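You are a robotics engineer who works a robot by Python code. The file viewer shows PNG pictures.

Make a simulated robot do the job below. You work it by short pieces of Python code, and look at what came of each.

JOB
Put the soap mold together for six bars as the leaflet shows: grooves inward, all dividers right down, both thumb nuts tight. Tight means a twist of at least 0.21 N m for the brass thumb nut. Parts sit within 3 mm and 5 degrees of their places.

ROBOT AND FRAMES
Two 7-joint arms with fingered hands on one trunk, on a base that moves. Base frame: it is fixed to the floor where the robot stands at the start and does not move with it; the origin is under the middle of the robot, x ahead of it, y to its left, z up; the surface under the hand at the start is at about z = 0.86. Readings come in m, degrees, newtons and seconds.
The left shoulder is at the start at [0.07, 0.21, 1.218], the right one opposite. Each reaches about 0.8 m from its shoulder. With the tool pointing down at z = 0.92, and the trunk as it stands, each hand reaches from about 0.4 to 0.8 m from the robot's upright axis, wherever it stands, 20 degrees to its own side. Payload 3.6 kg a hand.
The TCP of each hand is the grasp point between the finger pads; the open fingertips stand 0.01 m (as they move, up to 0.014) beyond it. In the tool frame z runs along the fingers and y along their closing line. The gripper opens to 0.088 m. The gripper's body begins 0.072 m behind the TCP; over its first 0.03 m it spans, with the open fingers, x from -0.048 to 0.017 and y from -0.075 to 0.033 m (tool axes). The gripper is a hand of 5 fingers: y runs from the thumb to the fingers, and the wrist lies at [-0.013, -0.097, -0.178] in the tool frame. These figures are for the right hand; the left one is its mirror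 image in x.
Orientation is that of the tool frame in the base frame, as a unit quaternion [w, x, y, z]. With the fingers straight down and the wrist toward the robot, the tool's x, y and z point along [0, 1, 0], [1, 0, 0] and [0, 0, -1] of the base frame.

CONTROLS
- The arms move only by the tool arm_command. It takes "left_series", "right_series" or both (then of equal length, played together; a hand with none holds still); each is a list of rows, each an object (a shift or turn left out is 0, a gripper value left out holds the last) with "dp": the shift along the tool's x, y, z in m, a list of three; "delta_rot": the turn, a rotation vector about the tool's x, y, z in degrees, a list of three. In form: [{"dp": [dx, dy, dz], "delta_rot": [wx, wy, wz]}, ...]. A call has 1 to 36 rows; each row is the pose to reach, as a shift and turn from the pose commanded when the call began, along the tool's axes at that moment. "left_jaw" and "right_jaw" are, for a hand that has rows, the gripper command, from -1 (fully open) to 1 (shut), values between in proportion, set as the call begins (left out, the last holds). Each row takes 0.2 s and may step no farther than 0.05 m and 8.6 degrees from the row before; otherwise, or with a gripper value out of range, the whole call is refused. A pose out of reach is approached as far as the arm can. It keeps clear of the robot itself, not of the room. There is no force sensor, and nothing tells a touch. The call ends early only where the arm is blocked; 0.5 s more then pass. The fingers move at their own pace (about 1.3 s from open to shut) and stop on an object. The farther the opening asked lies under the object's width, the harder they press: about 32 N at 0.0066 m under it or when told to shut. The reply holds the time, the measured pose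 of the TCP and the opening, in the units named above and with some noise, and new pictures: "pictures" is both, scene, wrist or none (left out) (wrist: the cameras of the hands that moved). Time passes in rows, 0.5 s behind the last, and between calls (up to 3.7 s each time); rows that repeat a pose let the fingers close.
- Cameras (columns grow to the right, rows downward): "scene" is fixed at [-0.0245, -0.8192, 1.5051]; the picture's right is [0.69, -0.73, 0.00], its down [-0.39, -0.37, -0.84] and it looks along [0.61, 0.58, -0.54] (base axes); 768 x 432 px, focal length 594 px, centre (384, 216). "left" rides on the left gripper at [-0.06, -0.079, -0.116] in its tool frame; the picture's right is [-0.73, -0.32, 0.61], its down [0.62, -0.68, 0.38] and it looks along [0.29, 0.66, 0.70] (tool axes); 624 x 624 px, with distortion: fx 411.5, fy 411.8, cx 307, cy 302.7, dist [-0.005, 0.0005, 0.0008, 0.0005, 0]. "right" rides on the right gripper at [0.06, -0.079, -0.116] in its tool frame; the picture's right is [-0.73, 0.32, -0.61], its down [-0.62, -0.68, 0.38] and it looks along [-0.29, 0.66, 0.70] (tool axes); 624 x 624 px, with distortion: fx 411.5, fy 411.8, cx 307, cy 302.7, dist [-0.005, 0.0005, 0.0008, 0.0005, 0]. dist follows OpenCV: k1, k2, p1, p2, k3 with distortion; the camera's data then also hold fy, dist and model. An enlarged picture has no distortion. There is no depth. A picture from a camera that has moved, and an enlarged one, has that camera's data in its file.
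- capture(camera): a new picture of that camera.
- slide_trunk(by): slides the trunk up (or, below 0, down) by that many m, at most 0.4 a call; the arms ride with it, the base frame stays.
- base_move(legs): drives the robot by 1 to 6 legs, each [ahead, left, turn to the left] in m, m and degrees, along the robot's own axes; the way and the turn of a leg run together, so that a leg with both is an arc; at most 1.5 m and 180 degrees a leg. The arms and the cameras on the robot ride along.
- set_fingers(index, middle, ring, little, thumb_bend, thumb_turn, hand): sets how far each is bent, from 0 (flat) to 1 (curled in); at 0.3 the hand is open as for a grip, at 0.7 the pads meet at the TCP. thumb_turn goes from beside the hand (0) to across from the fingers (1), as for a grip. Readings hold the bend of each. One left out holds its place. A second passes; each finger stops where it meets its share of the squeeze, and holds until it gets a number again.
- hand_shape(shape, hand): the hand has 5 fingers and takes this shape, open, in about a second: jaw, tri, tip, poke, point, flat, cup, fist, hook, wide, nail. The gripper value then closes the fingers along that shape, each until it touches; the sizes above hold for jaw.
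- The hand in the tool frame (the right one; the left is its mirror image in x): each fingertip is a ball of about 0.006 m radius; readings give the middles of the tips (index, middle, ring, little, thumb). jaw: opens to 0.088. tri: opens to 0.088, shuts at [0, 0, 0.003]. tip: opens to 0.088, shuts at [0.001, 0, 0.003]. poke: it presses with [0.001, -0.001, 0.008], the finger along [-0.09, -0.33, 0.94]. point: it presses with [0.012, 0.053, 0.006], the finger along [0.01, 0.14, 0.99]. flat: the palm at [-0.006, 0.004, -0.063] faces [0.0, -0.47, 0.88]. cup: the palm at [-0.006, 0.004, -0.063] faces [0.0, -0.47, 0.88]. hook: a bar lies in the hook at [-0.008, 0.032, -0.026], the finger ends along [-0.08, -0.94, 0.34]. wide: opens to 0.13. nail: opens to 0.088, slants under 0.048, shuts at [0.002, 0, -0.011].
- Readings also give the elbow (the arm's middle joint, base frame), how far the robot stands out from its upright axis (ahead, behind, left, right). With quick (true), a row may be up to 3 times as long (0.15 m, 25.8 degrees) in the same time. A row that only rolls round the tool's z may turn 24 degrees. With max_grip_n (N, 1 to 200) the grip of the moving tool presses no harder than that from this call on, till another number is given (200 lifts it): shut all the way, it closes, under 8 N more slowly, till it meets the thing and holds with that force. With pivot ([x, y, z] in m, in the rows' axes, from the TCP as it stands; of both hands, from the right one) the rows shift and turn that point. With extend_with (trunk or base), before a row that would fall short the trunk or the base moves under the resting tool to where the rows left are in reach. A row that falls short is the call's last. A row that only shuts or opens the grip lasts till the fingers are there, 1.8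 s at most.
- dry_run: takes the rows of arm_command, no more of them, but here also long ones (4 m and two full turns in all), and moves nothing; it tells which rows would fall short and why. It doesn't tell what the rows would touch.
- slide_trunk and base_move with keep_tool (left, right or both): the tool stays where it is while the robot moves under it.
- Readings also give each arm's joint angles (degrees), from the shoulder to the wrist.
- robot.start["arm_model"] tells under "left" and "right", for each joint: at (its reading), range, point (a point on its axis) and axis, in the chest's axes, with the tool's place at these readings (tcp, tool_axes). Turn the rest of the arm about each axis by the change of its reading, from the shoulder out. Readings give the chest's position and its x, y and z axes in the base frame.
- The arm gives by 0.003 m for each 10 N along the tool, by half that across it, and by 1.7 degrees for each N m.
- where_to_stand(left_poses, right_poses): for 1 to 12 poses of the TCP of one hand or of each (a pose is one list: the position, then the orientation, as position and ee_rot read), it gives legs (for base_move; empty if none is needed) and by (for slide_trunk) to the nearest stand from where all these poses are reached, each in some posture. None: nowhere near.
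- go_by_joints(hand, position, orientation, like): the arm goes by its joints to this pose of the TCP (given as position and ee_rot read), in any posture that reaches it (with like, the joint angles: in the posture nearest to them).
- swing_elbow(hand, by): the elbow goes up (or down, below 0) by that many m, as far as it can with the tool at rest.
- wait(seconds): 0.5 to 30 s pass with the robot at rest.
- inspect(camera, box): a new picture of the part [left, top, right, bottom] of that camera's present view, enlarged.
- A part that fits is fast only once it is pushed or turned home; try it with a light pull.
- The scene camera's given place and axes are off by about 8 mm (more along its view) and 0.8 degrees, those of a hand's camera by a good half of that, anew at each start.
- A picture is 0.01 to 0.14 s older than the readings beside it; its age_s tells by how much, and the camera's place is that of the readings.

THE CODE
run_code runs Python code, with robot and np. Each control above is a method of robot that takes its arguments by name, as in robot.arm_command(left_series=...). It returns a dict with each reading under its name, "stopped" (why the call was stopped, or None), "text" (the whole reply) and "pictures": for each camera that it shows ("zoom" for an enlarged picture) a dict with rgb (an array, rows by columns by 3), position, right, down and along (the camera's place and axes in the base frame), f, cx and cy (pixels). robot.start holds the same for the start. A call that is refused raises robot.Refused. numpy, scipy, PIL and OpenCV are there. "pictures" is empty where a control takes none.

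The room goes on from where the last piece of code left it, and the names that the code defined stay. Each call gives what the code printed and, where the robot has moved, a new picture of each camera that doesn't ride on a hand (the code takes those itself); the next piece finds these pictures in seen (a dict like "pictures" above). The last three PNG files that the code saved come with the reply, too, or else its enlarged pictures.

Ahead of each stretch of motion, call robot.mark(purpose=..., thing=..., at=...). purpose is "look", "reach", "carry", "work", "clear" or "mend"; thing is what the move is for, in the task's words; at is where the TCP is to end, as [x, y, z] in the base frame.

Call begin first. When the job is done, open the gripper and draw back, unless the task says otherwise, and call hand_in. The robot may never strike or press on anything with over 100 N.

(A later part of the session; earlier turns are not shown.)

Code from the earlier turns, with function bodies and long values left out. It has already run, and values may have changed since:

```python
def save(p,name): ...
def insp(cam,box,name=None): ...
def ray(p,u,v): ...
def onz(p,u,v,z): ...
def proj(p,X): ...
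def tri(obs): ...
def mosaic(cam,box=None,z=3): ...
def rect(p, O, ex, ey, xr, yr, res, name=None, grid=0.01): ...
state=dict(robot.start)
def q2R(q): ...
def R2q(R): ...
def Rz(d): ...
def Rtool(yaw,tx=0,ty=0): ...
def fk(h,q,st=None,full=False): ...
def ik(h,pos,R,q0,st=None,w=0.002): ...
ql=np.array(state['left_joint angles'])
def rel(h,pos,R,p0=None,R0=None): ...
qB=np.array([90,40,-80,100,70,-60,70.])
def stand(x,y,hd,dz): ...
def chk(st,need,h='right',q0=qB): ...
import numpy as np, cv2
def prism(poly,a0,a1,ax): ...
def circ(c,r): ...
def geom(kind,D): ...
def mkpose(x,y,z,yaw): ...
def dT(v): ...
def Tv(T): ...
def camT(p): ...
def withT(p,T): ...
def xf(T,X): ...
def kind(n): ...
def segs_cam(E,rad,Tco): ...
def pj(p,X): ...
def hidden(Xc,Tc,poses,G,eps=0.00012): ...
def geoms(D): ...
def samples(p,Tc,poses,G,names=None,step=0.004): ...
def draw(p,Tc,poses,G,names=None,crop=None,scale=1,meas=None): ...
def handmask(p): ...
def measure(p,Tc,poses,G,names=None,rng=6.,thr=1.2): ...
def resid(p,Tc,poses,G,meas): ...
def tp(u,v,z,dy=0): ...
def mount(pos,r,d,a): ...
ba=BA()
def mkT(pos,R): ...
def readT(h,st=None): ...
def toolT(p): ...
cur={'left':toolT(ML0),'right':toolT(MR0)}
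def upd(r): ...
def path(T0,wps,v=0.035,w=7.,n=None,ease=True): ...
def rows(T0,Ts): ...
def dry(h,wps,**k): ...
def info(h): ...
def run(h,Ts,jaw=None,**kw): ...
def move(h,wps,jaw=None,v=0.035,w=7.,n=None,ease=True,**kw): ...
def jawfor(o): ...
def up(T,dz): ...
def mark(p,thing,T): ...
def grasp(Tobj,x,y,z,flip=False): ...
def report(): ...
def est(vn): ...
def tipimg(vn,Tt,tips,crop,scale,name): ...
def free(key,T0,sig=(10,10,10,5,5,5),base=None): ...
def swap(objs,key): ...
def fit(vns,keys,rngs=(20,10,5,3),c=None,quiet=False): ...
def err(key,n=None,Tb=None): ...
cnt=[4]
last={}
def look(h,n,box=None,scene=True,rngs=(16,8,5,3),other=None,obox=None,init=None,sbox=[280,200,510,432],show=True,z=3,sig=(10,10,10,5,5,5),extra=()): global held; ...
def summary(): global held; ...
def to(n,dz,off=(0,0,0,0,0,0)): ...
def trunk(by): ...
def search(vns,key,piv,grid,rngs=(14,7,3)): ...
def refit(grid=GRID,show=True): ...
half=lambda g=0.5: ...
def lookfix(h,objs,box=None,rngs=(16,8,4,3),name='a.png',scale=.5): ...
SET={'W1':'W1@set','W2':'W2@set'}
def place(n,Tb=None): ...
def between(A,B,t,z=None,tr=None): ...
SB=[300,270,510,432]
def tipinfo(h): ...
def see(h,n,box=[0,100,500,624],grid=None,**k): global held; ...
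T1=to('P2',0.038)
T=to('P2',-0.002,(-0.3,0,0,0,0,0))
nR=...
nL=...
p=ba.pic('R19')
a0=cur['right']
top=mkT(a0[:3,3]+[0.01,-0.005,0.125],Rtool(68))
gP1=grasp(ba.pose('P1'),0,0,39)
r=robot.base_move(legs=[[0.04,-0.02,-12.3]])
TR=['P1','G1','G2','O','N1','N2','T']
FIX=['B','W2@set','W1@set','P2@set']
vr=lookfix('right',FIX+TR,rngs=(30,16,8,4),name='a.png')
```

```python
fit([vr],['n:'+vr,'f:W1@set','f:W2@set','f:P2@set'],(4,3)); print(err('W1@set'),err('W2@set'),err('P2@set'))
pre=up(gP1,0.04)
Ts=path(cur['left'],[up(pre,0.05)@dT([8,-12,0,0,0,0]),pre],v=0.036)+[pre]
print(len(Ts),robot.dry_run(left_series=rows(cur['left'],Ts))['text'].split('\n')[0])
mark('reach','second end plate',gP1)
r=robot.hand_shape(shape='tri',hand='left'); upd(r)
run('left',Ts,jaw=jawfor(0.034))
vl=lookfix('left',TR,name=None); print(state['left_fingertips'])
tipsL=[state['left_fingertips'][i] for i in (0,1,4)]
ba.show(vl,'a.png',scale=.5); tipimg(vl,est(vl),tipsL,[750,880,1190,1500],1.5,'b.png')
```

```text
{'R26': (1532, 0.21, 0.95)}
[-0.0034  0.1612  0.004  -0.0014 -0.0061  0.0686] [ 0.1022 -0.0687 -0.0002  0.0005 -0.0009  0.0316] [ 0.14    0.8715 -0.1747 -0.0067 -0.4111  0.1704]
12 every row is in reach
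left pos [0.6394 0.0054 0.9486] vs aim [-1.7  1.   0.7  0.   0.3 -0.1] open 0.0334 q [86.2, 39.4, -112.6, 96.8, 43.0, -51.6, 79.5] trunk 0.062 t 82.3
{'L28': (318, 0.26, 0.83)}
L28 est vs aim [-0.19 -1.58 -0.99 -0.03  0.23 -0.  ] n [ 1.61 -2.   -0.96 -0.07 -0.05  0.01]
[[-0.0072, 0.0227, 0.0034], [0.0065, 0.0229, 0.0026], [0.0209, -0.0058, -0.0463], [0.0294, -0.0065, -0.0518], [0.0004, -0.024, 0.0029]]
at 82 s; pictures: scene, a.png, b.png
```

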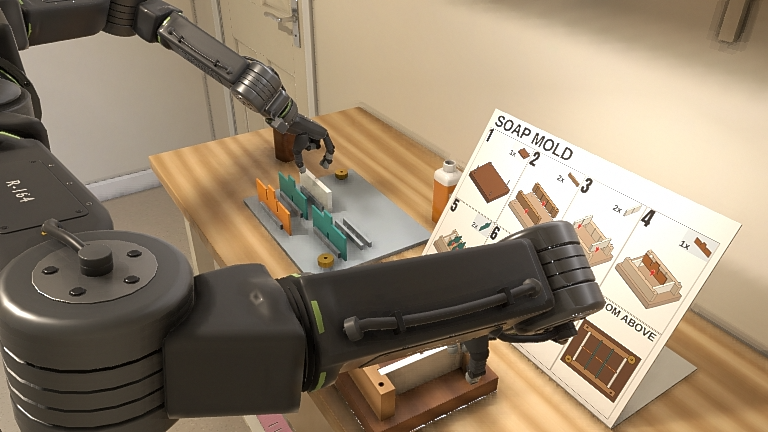

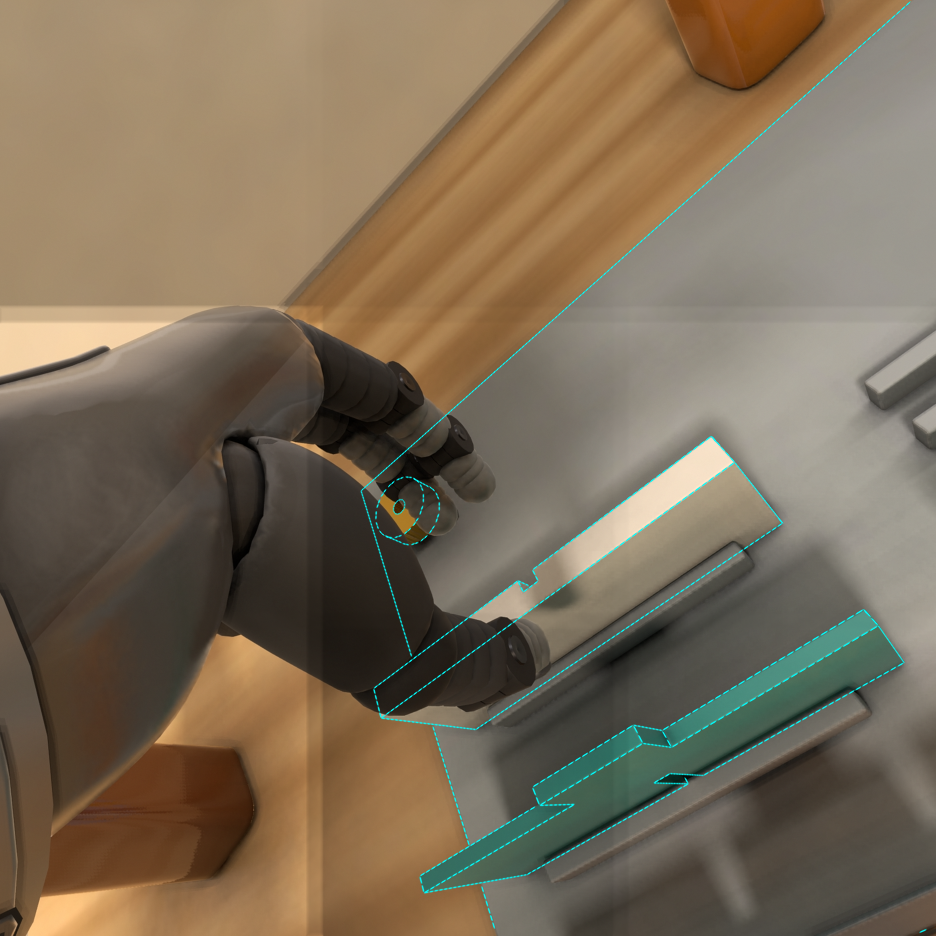

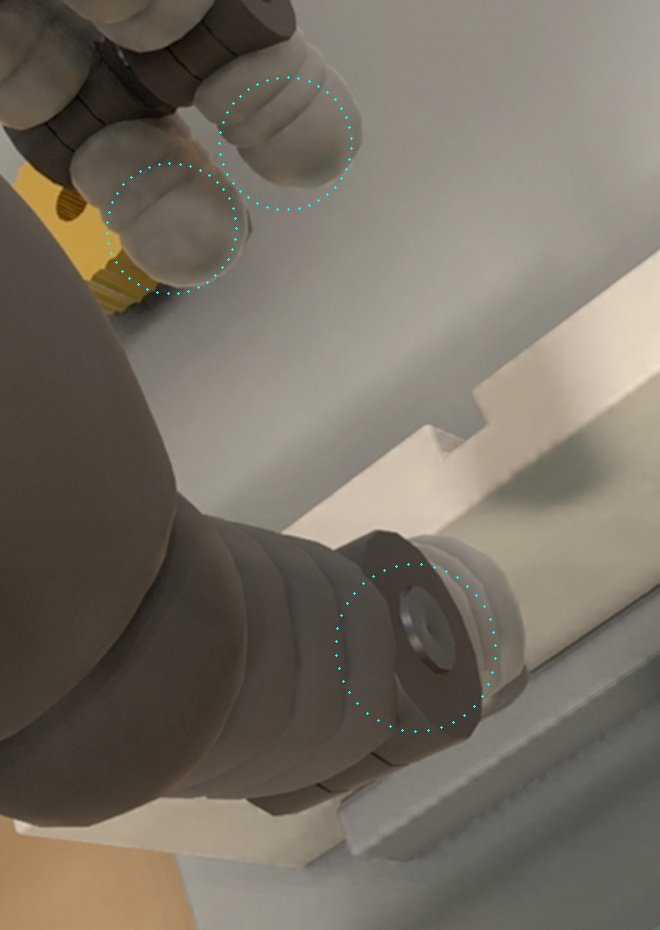

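```python
ba.views[vl]['tips']=[(vl,tipsL[0],(947.5,961.5),.25),(vl,tipsL[1],(872.2,1027.5),.25),(vl,tipsL[2],(1042.8,1292.8),.1)]
vsl=['L0','L2','L27',vl]
print(ba.solve(vsl,['m:left']+['n:'+v for v in vsl],3,c=3)); print(ba.solve(vsl,['m:left']+['n:'+v for v in vsl],2,c=.8))
print(ba.v['m:left'],[np.round(ba.v['n:'+v],2) for v in vsl])
print(Tv(np.linalg.inv(pre)@est(vl)))
cur['left']=pre@dT(0.6*Tv(np.linalg.inv(pre)@est(vl)))
gP1=grasp(ba.pose('P1'),0.5,0,39)
move('left',[gP1],v=0.016)
run('left',[gP1],jaw=1,max_grip_n=7); print(state['left_fingertips'])
held=np.linalg.inv(gP1)@ba.pose('P1')
FIX=TR; LB=[124,100,624,624]
see('left','P1',box=LB,sbox=[230,130,400,260],grid=[(x,0,0,0,b,c) for x in(-2,0) for b in (-6,-3,0,3) for c in (-2,0,2)])
print('moved in rack',Tv(np.linalg.inv(ba.pose('P1'))@ba.pose(last['key'])))
ba.show(last['vn'],'a.png',scale=.6);
```

```text
{'L0': (1223, 0.19, 0.94), 'L2': (1419, 0.32, 0.89), 'L27': (1012, 0.25, 0.91), 'L28': (324, 0.28, 0.79)}
{'L0': (1223, 0.18, 0.94), 'L2': (1419, 0.31, 0.89), 'L27': (1012, 0.26, 0.91), 'L28': (324, 0.27, 0.83)}
[-3.1515  1.097  -3.8117  0.0694  0.3668 -0.2614] [array([-0.69,  0.26,  0.66,  0.14,  0.04,  0.04]), array([-0.77,  1.18,  0.06,  0.  ,  0.02, -0.02]), array([-0.05, -0.45,  0.29, -0.12, -0.12, -0.03]), array([ 0.79, -1.28, -0.53, -0.01,  0.  ,  0.02])]
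[-1.0154 -0.8521 -0.5547  0.0312  0.2891  0.003 ]
left pos [0.6399 0.0075 0.9089] vs aim [ 0.4  0.4  0.4  0.   0.3 -0.1] open 0.0334 q [80.8, 37.4, -112.4, 91.9, 38.6, -48.6, 81.1] trunk 0.062 t 83.4
left pos [0.64   0.0074 0.909 ] vs aim [ 0.4  0.6  0.3  0.   0.3 -0.1] open 0.0044 q [80.8, 37.4, -112.4, 91.9, 38.5, -48.6, 81.1] trunk 0.062 t 85.4
[[-0.0079, 0.0074, 0.0029], [0.0073, 0.0089, 0.0033], [0.0207, -0.0059, -0.0506], [0.0296, -0.0066, -0.0558], [-0.0003, -0.0115, 0.003]]
search best 128 (-2, 0, 0, 0, -3, 2)
{'L29': (259, 0.32, 0.88), 'S29': (813, 0.15, 0.96)}
held change [-1.52 -0.17 -0.63 -0.37  0.48 -0.07]  est vs aim [ 0.07  0.74 -0.61  0.01  0.39 -0.01] n [ 1.27 -0.38  0.98 -0.03  0.04  0.04]
ERR [-375.4    78.49  -22.05   -0.38    0.39   92.78] sd [0.06 0.06 0.1  0.07 0.07 0.05]
bottom ends [array([-439.32,   11.39,  -22.03]), array([-311.47,  145.6 ,  -22.08])]
[0.68, 0.68, 0.98, 0.99, 0.67, 1.0] 0.0044 [[9.1, -8.0, 36.8], [10.6, 7.3, 36.5], [-9.8, -0.4, 36.6]] in hand [-0.4  0.5 -0.1]
moved in rack [-0.7843  0.1697 -0.0183  0.0211  0.4901 -0.0595]
at 85 s; pictures: scene, a.png
```

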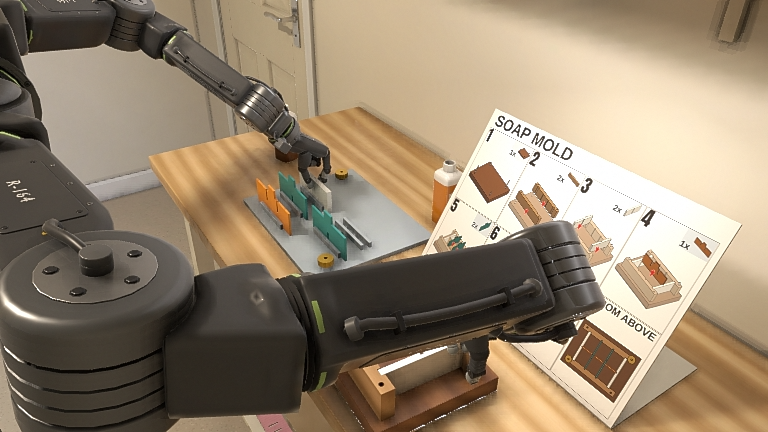

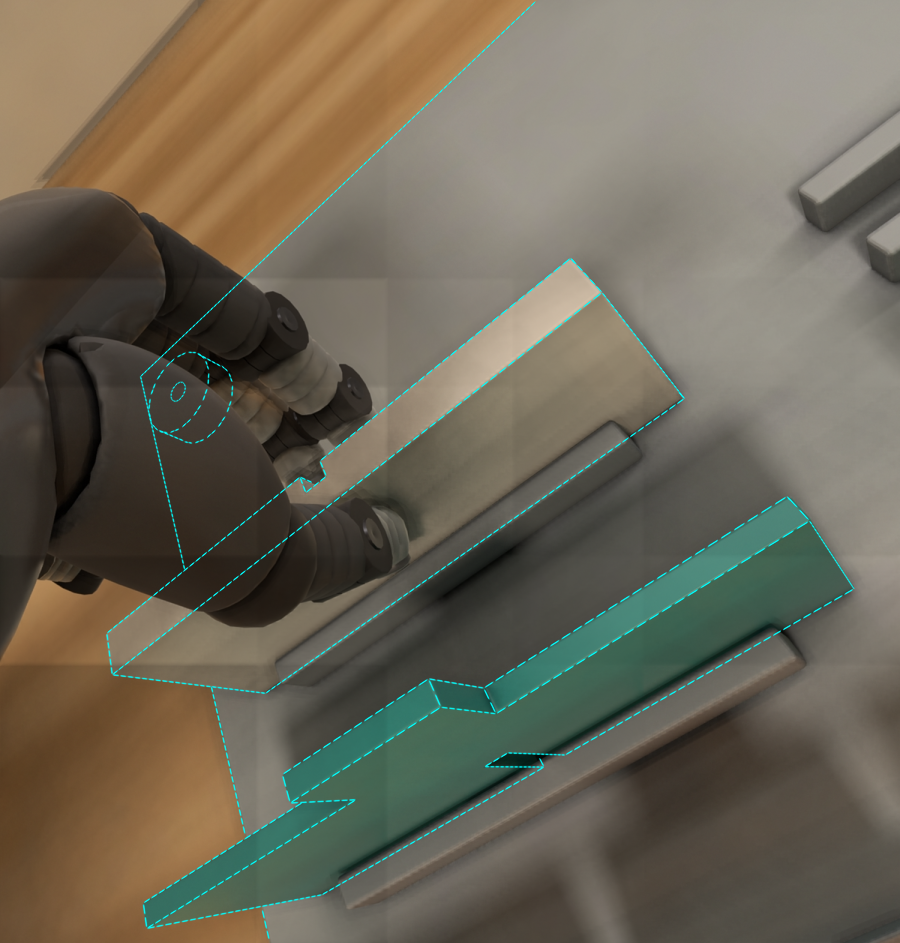

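```python
a0=cur['left']; print(state['time_s'],np.round(a0[:3,3],4))
goal=to('P1',0); hov=to('P1',0.05+0.012)
w1=up(a0,0.065)
Ts=path(a0,[w1,between(a0,hov,.2,1.012,.15),between(a0,hov,.85,1.012,.9),hov],v=0.033,w=6.5)+[hov]
r=robot.dry_run(left_series=rows(a0,Ts)); print(len(Ts),r['text'].split('\n')[0])
if 'every row' in r['text']:
    mark('carry','second end plate',goal)
    run('left',Ts); aim=cur['left'].copy()
    FIX=['B','W2@set','W1@set','P2@set']
    see('left','P1',box=[0,0,624,624],scene=False,other='right',obox=[100,0,420,300])
    for v,f in zip(last['vns'],('a.png','b.png')): ba.show(v,f,scale=min(1,1000/max(ba.views[v]['p']['rgb'].shape)))
```

```text
85.4 [0.6401 0.0071 0.9099]
21 every row is in reach
left pos [ 0.4558 -0.3305  0.9952] vs aim [ 2.3 -0.5 -1.2 -0.2 -0.   0.1] open 0.0044 q [79.5, -5.8, -95.8, 63.7, 102.1, -47.4, -33.3] trunk 0.062 t 90.1
search best 188 [ 0.2366 -0.0742 -0.0209 -0.0788  0.8374  0.405 ]
{'L30': (731, 0.53, 0.71), 'R30': (764, 0.37, 0.89)}
held change [-0.34 -0.14  0.01 -0.09  0.84  0.4 ]  est vs aim [ 2.59 -0.58 -0.69 -0.22 -0.1   0.12] n [ 1.33  1.01  0.43 -0.06 -0.05 -0.06]
ERR [-0.77  2.38 62.7  -0.19  0.62  0.28] sd [0.04 0.03 0.04 0.04 0.05 0.03]
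bottom ends [array([-1.08,  2.38, 62.49]), array([-0.45,  2.38, 62.91])]
[0.68, 0.68, 1.0, 1.0, 0.67, 1.0] 0.0044 [[9.8, -7.8, 34.9], [9.5, 6.9, 36.2], [-8.8, -0.6, 36.2]] in hand [-0.5  1.3  0.3]
at 90 s; pictures: scene, a.png, b.png
```

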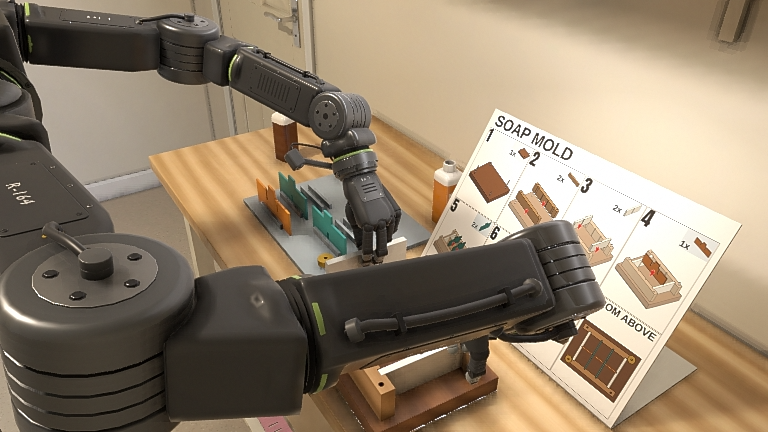

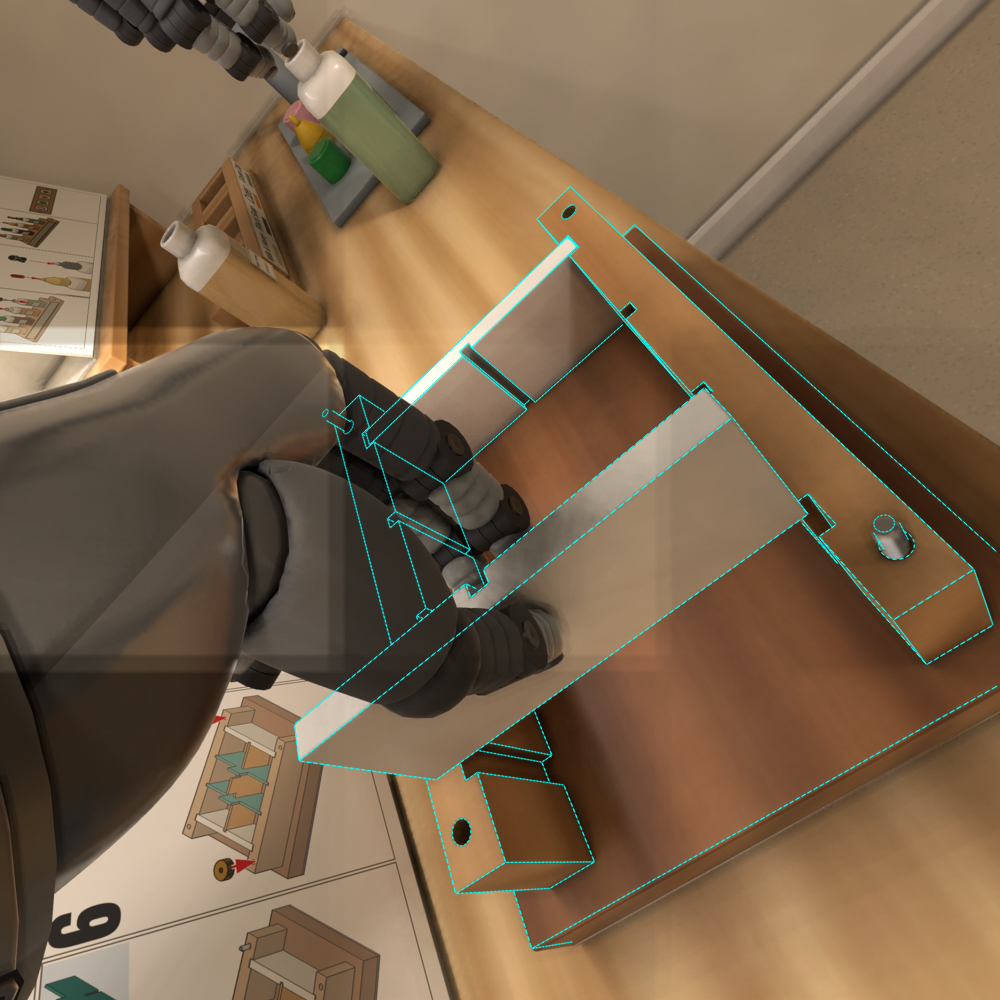

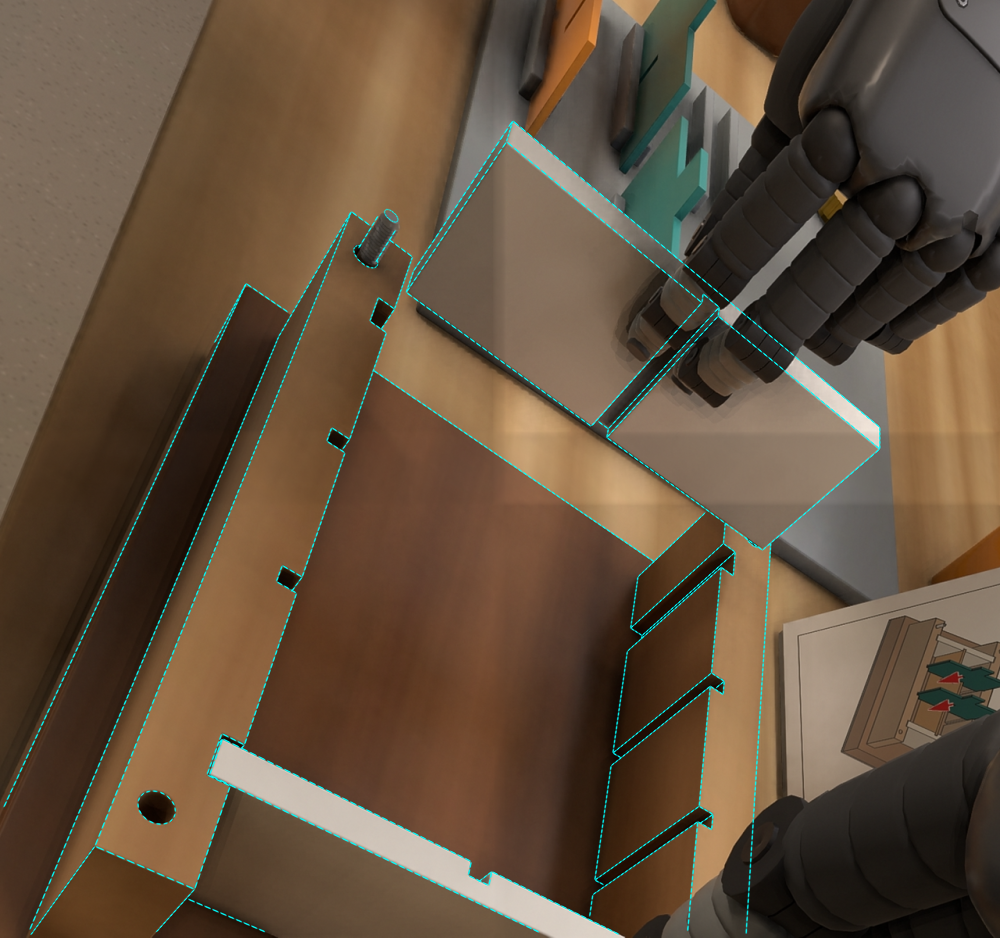

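```python
def blend(h,aim,g): cur[h]=aim@dT(g*Tv(np.linalg.inv(aim)@est(last['vn'])))
blend('left',aim,0.6)
T=to('P1',0.053); run('left',path(cur['left'],[T],n=3)+[T]); aim=T
see('left','P1',box=LB,scene=False,other='right',obox=[100,0,420,300],grid=[(0,0,0,0,0,c) for c in (-2,0,2)])
ba.show(last['vns'][1],'a.png',scale=.6);
```

```text
left pos [ 0.4538 -0.3293  0.9836] vs aim [-0.1 -0.9  1.4  0.   0.1 -0.4] open 0.0034 q [78.1, -5.6, -96.1, 63.7, 101.3, -46.1, -33.8] trunk 0.062 t 91.4
search best 188 (0, 0, 0, 0, 0, -2)
{'L31': (724, 0.51, 0.67), 'R31': (740, 0.38, 0.89)}
held change [-0.68  0.51 -0.18  0.6   1.11 -0.68]  est vs aim [ 0.44  0.83  0.56 -0.02 -0.01 -0.25] n [ 1.05  0.42  0.52  0.07 -0.03 -0.02]
ERR [ 0.18  0.93 52.29  0.59  1.09 -0.44] sd [0.04 0.03 0.04 0.04 0.05 0.03]
bottom ends [array([ 0.67,  0.93, 52.94]), array([-0.31,  0.94, 51.64])]
[0.67, 0.68, 1.0, 1.0, 0.67, 1.0] 0.0034 [[8.9, -7.1, 36.0], [9.4, 6.9, 36.5], [-8.8, -0.9, 36.2]] in hand [ 0.1  2.4 -0.4]
at 91 s; pictures: scene, a.png
```

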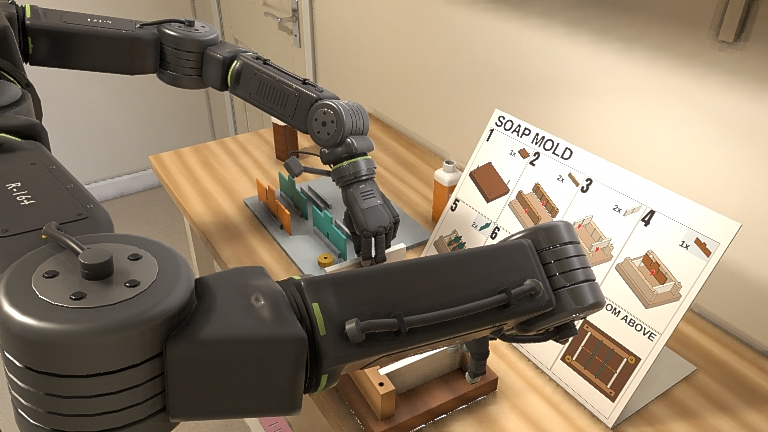

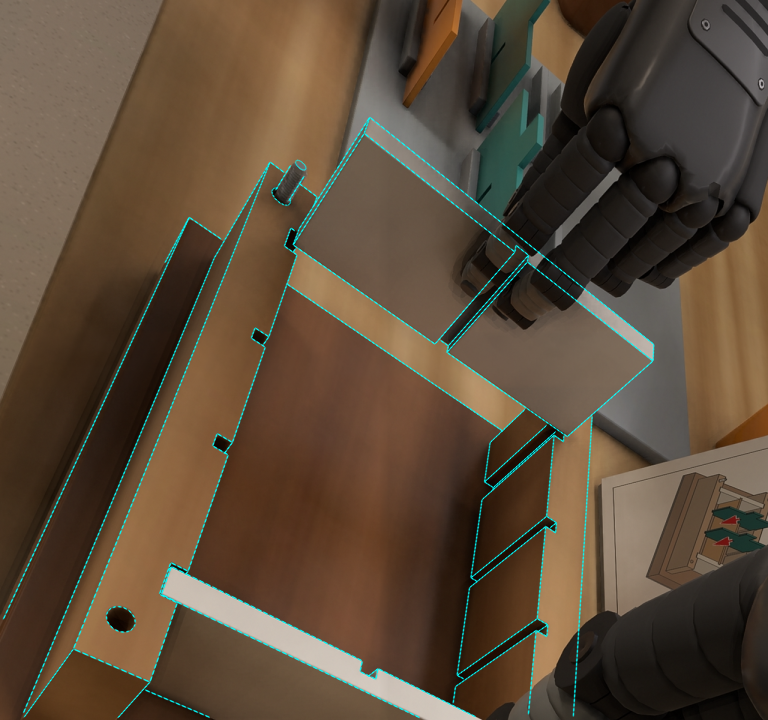

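```python
blend('left',aim,0.7)
T=to('P1',0.052); run('left',[T,up(T,-0.002),up(T,-0.004),up(T,-0.006)]); aim=cur['left'].copy()
see('left','P1',box=LB,scene=False,other='right',obox=[100,0,420,300],grid=[(0,0,0,a,0,c) for a in (-2,0,2) for c in (-2,0,2)])
ba.show(last['vns'][1],'a.png',scale=.6);
```

```text
left pos [ 0.4523 -0.3298  0.9775] vs aim [-1.3  0.1  0.8  0.2 -0.2 -0.1] open 0.0034 q [76.7, -5.1, -95.5, 63.5, 101.7, -45.5, -34.8] trunk 0.062 t 92.7
search best 177 (0, 0, 0, 2, 0, 0)
{'L32': (710, 0.54, 0.65), 'R32': (732, 0.37, 0.91)}
held change [-0.06 -0.02 -0.   -0.06  0.12 -0.06]  est vs aim [ 0.04 -0.31  0.09 -0.02 -0.27  0.03] n [ 1.43  0.31  1.63  0.04 -0.04 -0.03]
ERR [-0.34 -0.17 45.89 -0.32  0.09 -0.1 ] sd [0.04 0.03 0.04 0.04 0.05 0.03]
bottom ends [array([-0.23, -0.17, 45.53]), array([-0.46, -0.17, 46.25])]
[0.67, 0.68, 1.0, 1.0, 0.67, 1.0] 0.0034 [[8.9, -7.2, 36.0], [9.3, 6.9, 36.5], [-8.8, -0.9, 36.2]] in hand [ 0.1  2.5 -0.4]
at 93 s; pictures: scene, a.png
```

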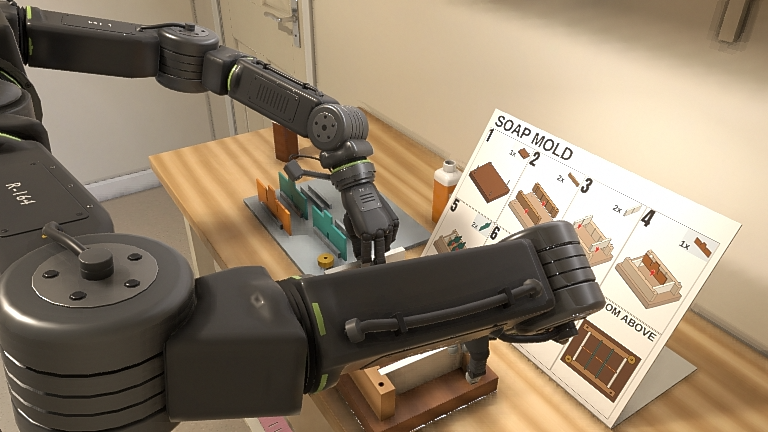

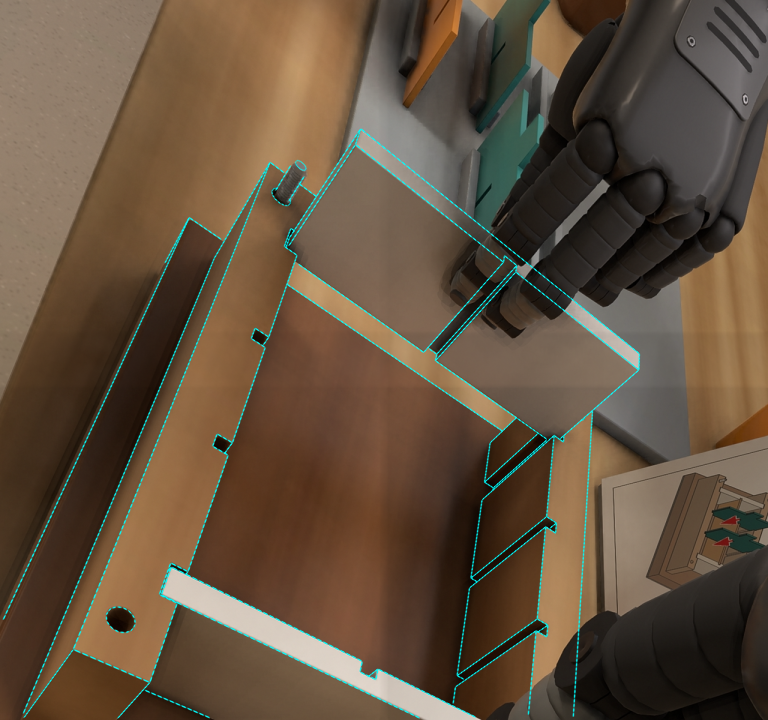

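```python
blend('left',aim,0.5)
mark('work','second end plate',to('P1',0))
T=to('P1',-0.002,(-0.3,0,0,0,0,0)); run('left',path(cur['left'],[T],n=7)); aim=T
see('left','P1',box=LB,scene=False,other='right',obox=[100,0,420,300],grid=[(0,0,z,0,0,0) for z in (0,1,2,3)])
ba.show(last['vns'][0],'a.png',scale=.6); ba.show(last['vns'][1],'b.png',scale=.8);
```

```text
left pos [ 0.453  -0.3287  0.9321] vs aim [-0.9 -0.7 -1.9 -0.2  0.1  0. ] open 0.0033 q [69.9, -6.7, -94.0, 58.0, 98.2, -44.5, -39.8] trunk 0.061 t 94.4
search best 138 (0, 0, 3, 0, 0, 0)
{'L33': (627, 0.57, 0.67), 'R33': (669, 0.31, 0.91)}
held change [-0.02  0.3   0.26 -0.13  0.14 -0.05]  est vs aim [-0.4   0.46 -1.55 -0.16  0.19  0.05] n [ 0.63 -0.35  0.74  0.06  0.08 -0.08]
ERR [ 0.18  0.03 -0.18  0.06 -0.02 -0.08] sd [0.04 0.05 0.04 0.04 0.05 0.03]
bottom ends [array([ 0.27,  0.03, -0.11]), array([ 0.08,  0.03, -0.25])]
[0.67, 0.68, 1.0, 1.0, 0.67, 1.0] 0.0033 [[8.8, -7.5, 35.8], [9.3, 6.5, 36.3], [-8.9, -1.3, 36.0]] in hand [-0.1  2.7 -0.5]
at 94 s; pictures: scene, a.png, b.png
```

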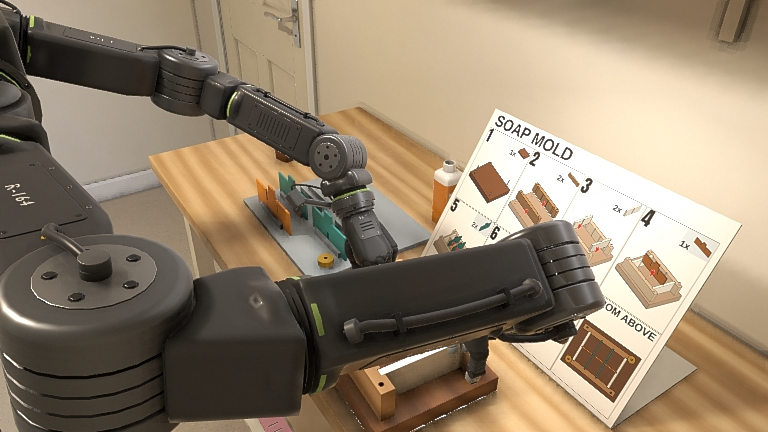

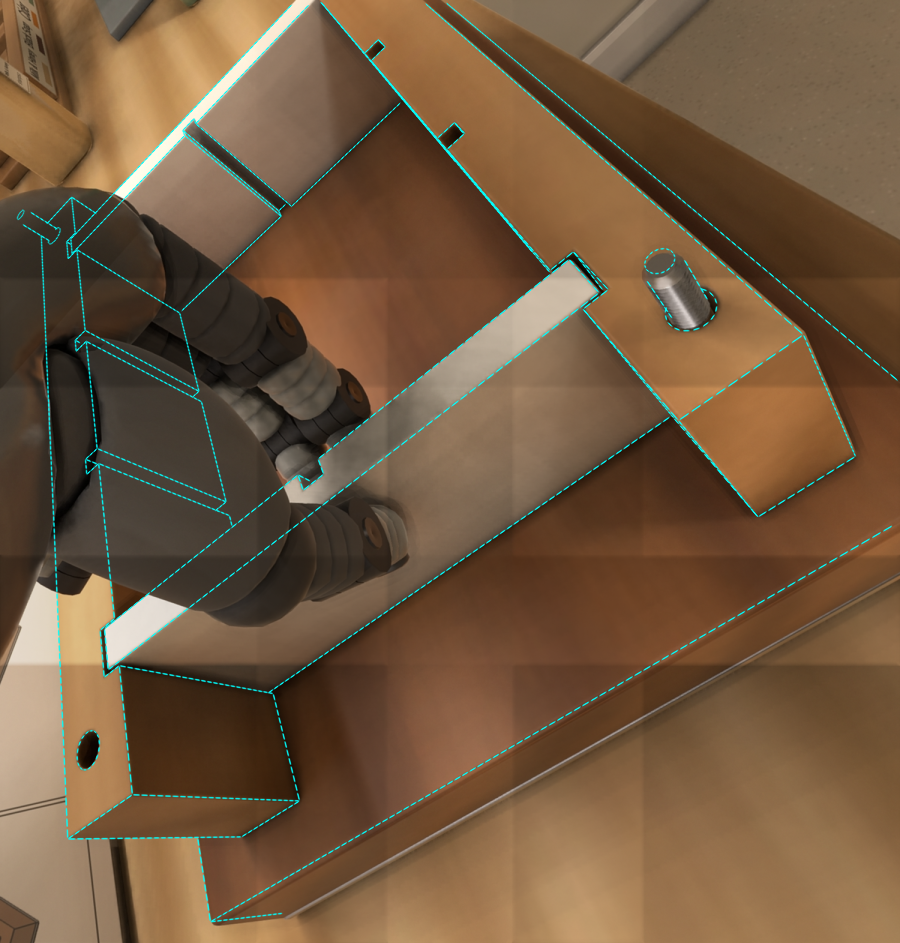

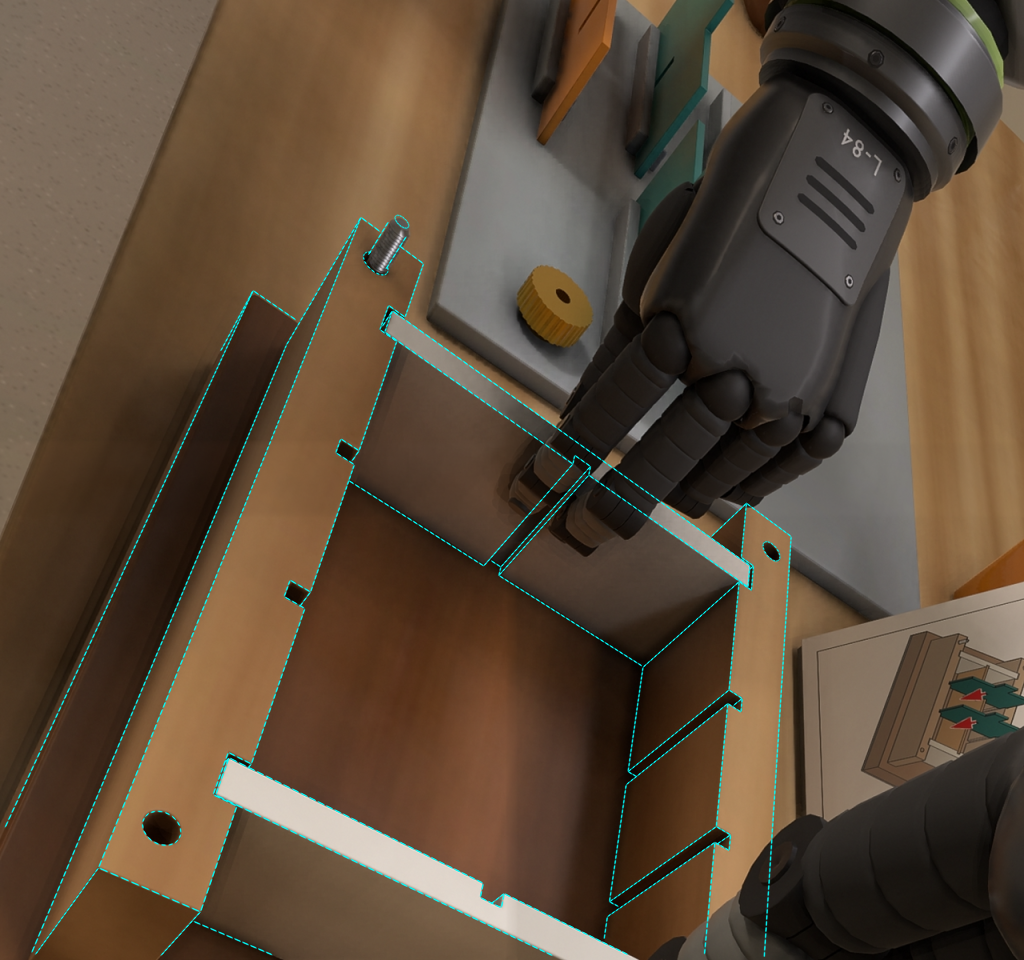

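```python
free('P1@set',ba.pose(last['key']),sig=(1,1,.3,.1,1,.5)); SET.update(P1='P1@set',P2='P2@set')
nL=[('O',[0.431,-0.405,0.955],-17,0,0),('Oh',[0.431,-0.405,1.02],-17,0,0),('G1',[0.438,-0.381,0.955],-107,0,0),('G1h',[0.438,-0.381,1.02],-107,0,0),('G2',[0.423,-0.43,0.955],-107,0,0),('G2h',[0.423,-0.43,1.02],-107,0,0),('pickO',[0.538,0.014,0.93],-14,0,0),('pickG1',[0.59,0.02,0.93],-14,0,0),('pickG2',[0.5525,-0.132,0.93],-14,0,0)]
qL=np.array(state['left_joint angles'])
print('L',chk(state,nL,'left',qL))
nR=[('O',[0.431,-0.405,0.955],-17,0,0),('Oh',[0.431,-0.405,1.02],-17,0,0),('G1',[0.438,-0.381,0.955],73,0,0),('G1h',[0.438,-0.381,1.02],73,0,0),('G2',[0.423,-0.43,0.955],73,0,0),('G2h',[0.423,-0.43,1.02],73,0,0),('pickO',[0.538,0.014,0.93],-14,0,0),('pickG1',[0.59,0.02,0.93],-14,0,0),('pickG2',[0.5525,-0.132,0.93],-14,0,0)]
print('R',chk(state,nR,'right',qB))
for n,pos,y,_,_ in nL[:6]:
    r=robot.dry_run(left_series=rows(cur['left'],path(cur['left'],[up(cur['left'],0.08),mkT(pos,Rtool(y))]))); print(n,r['text'].split('\n')[0][:200])
```

```text
L O:X23 Oh:X20 G1:1/j2 G1h:5/j2 G2:X20 G2h:X15 pickO:14/j6 pickG1:20/j6 pickG2:15/j6
R O:21/j4 Oh:16/j4 G1:23/j6 G1h:19/j6 G2:19/j6 G2h:15/j6 pickO:9/j6 pickG1:9/j2 pickG2:14/j6
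O left hand would fall short: row 18, 19, 20 (row 18: the arm would meet the robot's body; short by 0.008 m and 6.0 degrees; no clear posture reaches the last pose from here; it does with the base 0.0 m
Oh left hand would fall short: row 19, 20 (row 19: joint 2 at its end (1 is at the shoulder); short by 0.01 m and 9.0 degrees; no clear posture reaches the last pose from here; it does with the base -0.0
G1 every row is in reach
G1h every row is in reach
G2 left hand would fall short: row 6, 7 (row 6: joint 2 at its end (1 is at the shoulder); short by 0.01 m and 0.0 degrees; no clear posture reaches the last pose from here; it does with the base 0.1 m a
G2h left hand would fall short: row 7 (row 7: joint 2 at its end (1 is at the shoulder); short by 0.029 m and 1.0 degrees; no clear posture reaches the last pose from here; it does with the base 0.1 m ahe
at 94 s; pictures: scene
```

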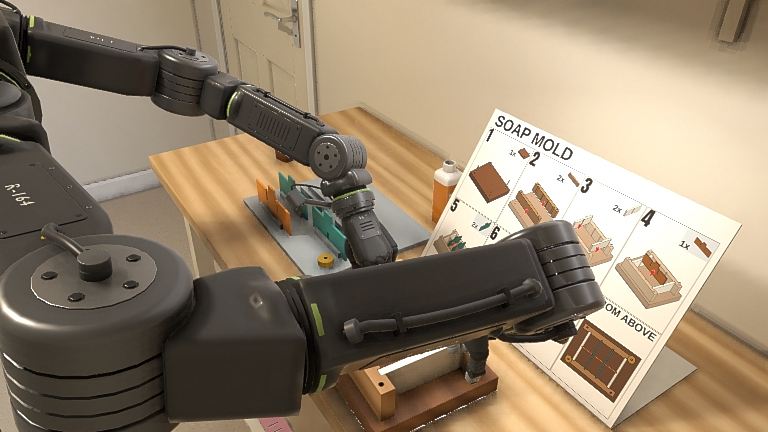

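```python
def run2(TL,TR_,jl=None,jr=None,**kw):
    n=max(len(TL),len(TR_)); TL=TL+[TL[-1]]*(n-len(TL)); TR_=TR_+[TR_[-1]]*(n-len(TR_))
    a=dict(left_series=rows(cur['left'],TL),right_series=rows(cur['right'],TR_))
    if kw.pop('dry',False): print(n,robot.dry_run(**a)['text'].split('\n')[0][:300]); return
    if jl is not None: a['left_jaw']=float(jl)
    if jr is not None: a['right_jaw']=float(jr)
    r=robot.arm_command(**a,**kw); upd(r); cur['left']=TL[-1].copy(); cur['right']=TR_[-1].copy(); info('left'); info('right')
    if r.get('stopped'): print(r['text'])
    return r
a0=cur['left']; Lpark=mkT([0.60,0.26,1.16],Rtool(-100))
gO=grasp(ba.pose('O'),0,0,55); pre=up(gO,0.045)
TL=path(a0,[up(a0,0.06),between(a0,Lpark,.15,1.05),Lpark],v=0.04)
b0=cur['right']
TRr=[b0]*6+path(b0,[between(b0,pre,.45,1.06,.6),between(b0,pre,.9,1.02,1),pre],v=0.038)+[pre]
run2(TL,TRr,dry=True)
```

```text
27 every row is in reach
at 94 s; pictures: scene
```

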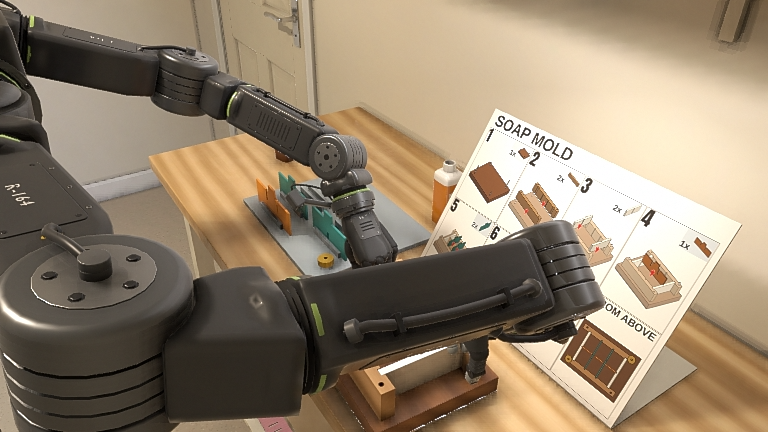

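```python
mark('clear','second end plate',Lpark)
run('left',[a0],jaw=jawfor(0.028))
mark('reach','long divider',gO)
run2(TL,TRr,jr=jawfor(0.024)); aim=cur['right'].copy()
TR=['G1','G2','O','N1','N2','T']; FIX=['B','W2@set','W1@set','P2@set','P1@set']
vr=lookfix('right',TR,name='a.png')
cnt[0]+=1; vs_='S%d'%cnt[0]; ba.add(vs_,mosaic('scene',[280,240,510,432],5),FIX)
fit([vs_],['f:W1@set','f:W2@set','f:P2@set','f:P1@set'],(5,3)); print([np.round(err(k),2) for k in FIX[1:]])
ba.show(vs_,'b.png'); save(robot.capture(camera='left')['pictures']['left'],'c.png')
```

```text
left pos [ 0.453  -0.3281  0.9306] vs aim [-0.7 -1.8  1.1  0.1 -0.1  0.1] open 0.0271 q [69.9, -6.7, -94.1, 58.1, 98.1, -44.4, -39.7] trunk 0.061 t 96.3
left pos [0.6013 0.2617 1.16  ] vs aim [ 1.  -1.9  0.  -0.  -0.1  0.1] open 0.0271 q [133.4, 60.7, -146.2, 73.6, 151.2, -80.8, -93.4] trunk 0.063 t 102.8
right pos [0.5384 0.0137 0.9675] vs aim [-0.3  0.9  2.8  0.1  0.1 -0.1] open 0.0248 q [82.1, -6.1, -106.4, 85.1, 45.7, -80.1, 103.8] trunk 0.063 t 102.8
{'R34': (498, 0.27, 0.91)}
R34 est vs aim [-0.7  -0.41  1.58  0.03  0.13 -0.18] n [-0.18 -0.14  1.14 -0.15  0.08  0.  ]
{'S35': (933, 0.16, 0.98)}
[array([-0.13, -0.15,  0.  ,  0.  ,  0.  , -0.05]), array([ 0.25, -0.11,  0.  , -0.  , -0.01,  0.03]), array([ 0.05,  0.86, -0.13,  0.01, -0.35,  0.21]), array([-0.74,  0.28, -0.13,  0.07,  0.73, -0.25])]
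at 103 s; pictures: scene, a.png, b.png, c.png
```

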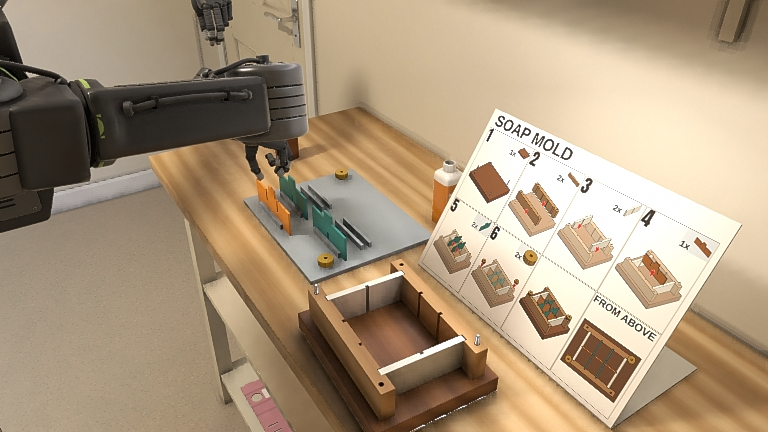

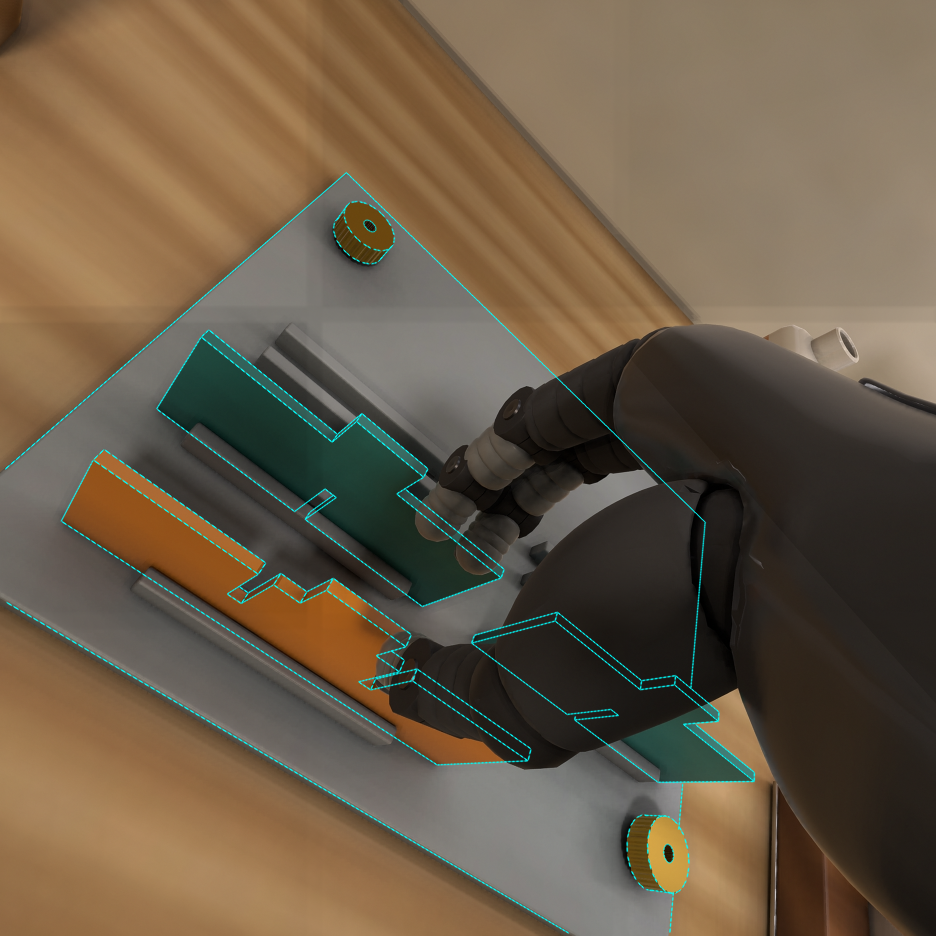

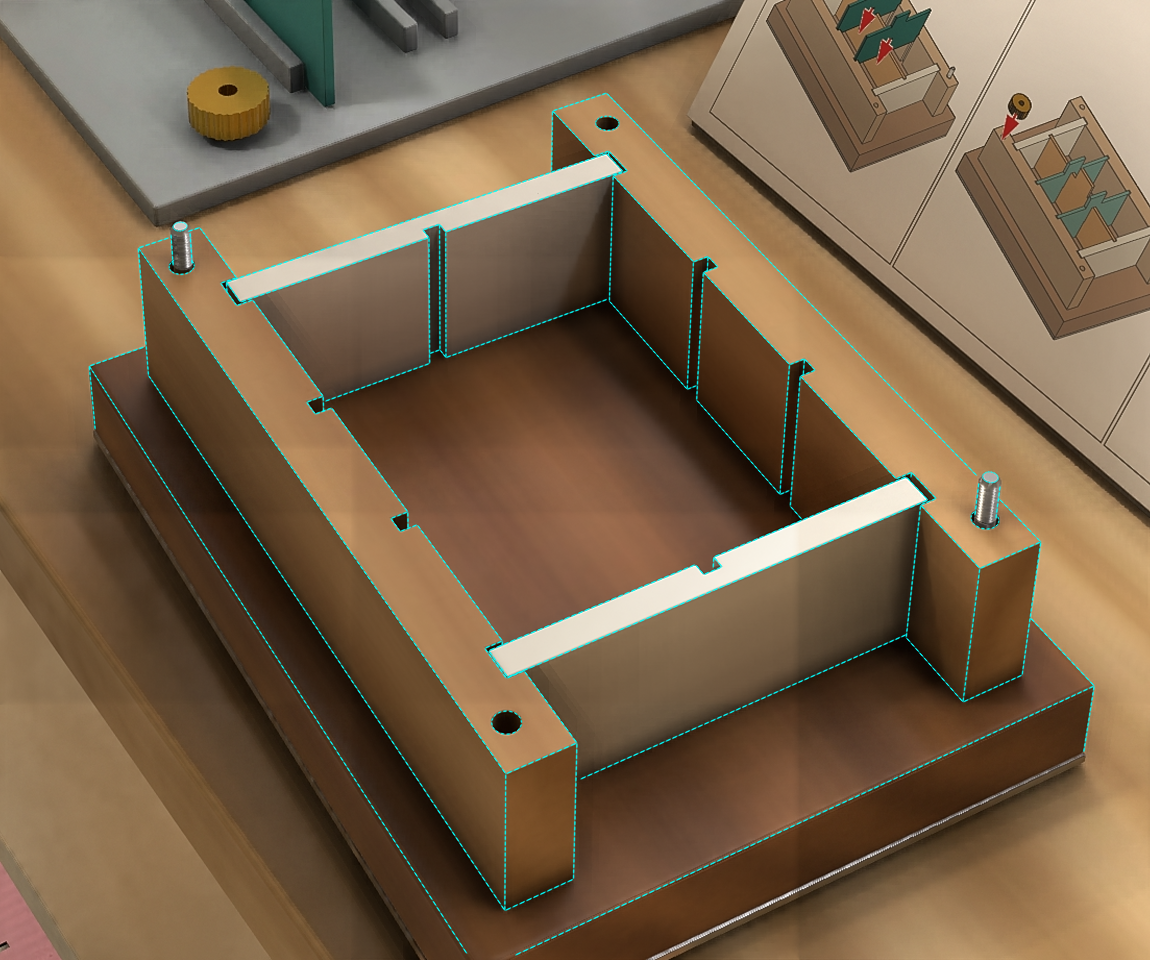

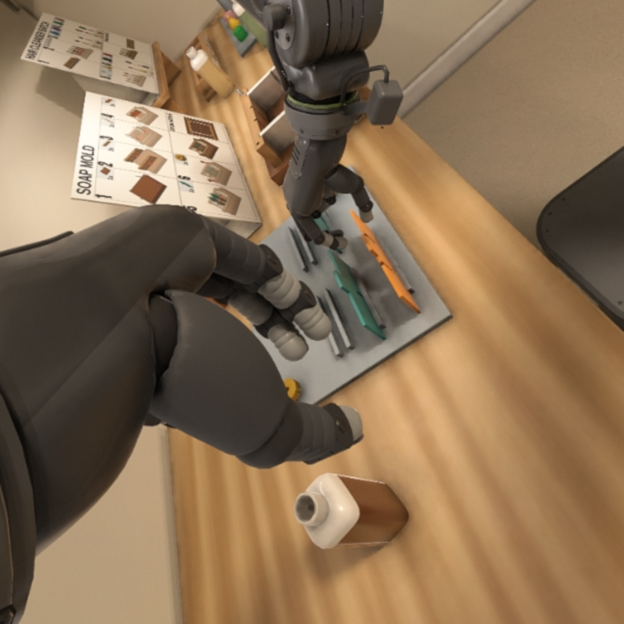

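```python
cur['right']=aim@dT(0.6*Tv(np.linalg.inv(aim)@est(vr)))
gO=grasp(ba.pose('O'),0.5,0,55)
dry('right',[gO],v=0.016)
move('right',[gO],v=0.016)
run('right',[gO],jaw=1,max_grip_n=6); print(state['right_fingertips']); aim=gO
held=np.linalg.inv(gO)@ba.pose('O')
MOLD=list(FIX); FIX=TR
RB=[0,100,500,624]
see('right','O',box=RB,sbox=[230,130,400,260],grid=[(x,0,0,0,b,c) for x in(-2,0) for b in (-6,-3,0,3) for c in (-2,0,2)])
print('moved in rack',Tv(np.linalg.inv(ba.pose('O'))@ba.pose(last['key'])))
ba.show(last['vn'],'a.png',scale=.6);
```

```text
every row is in reach
right pos [0.5399 0.0106 0.9232] vs aim [-3.   2.6  2.1 -0.  -0.3  0.3] open 0.0248 q [71.5, -5.6, -102.7, 80.4, 35.5, -81.0, 99.8] trunk 0.063 t 104.1
right pos [0.5401 0.0107 0.9234] vs aim [-2.8  2.8  1.9 -0.1 -0.4  0.3] open 0.0 q [71.5, -5.6, -102.8, 80.4, 35.4, -81.0, 99.8] trunk 0.063 t 106.1
[[0.0077, 0.0025, 0.0043], [-0.0063, 0.0049, 0.0042], [-0.0204, -0.0055, -0.0508], [-0.03, -0.0069, -0.0558], [0.0008, -0.009, 0.0028]]
search best 130 (-2, 0, 0, 0, 0, 2)
{'R36': (381, 0.28, 0.86), 'S36': (556, 0.24, 0.93)}
held change [-2.98  3.55  1.56  1.99 -0.04  1.29]  est vs aim [-3.81  0.52 -0.12 -0.16 -0.25  0.31] n [ 0.04  0.37  0.27 -0.05  0.1  -0.09]
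ERR [-24.89 431.25 -20.39   1.74  -0.15   4.28] sd [0.05 0.07 0.11 0.08 0.05 0.04]
bottom ends [array([-30.71, 431.  , -18.02]), array([-19.07, 431.5 , -22.75])]
[0.7, 0.7, 0.99, 1.0, 0.68, 1.0] 0.0 [[6.1, 5.7, 49.0], [8.2, -8.3, 49.6], [-5.5, -0.9, 50.7]] in hand [ 2.  -0.   1.3]
moved in rack [-2.2938 -0.4657  1.6499  1.7377 -0.1973  0.9785]
at 106 s; pictures: scene, a.png
```

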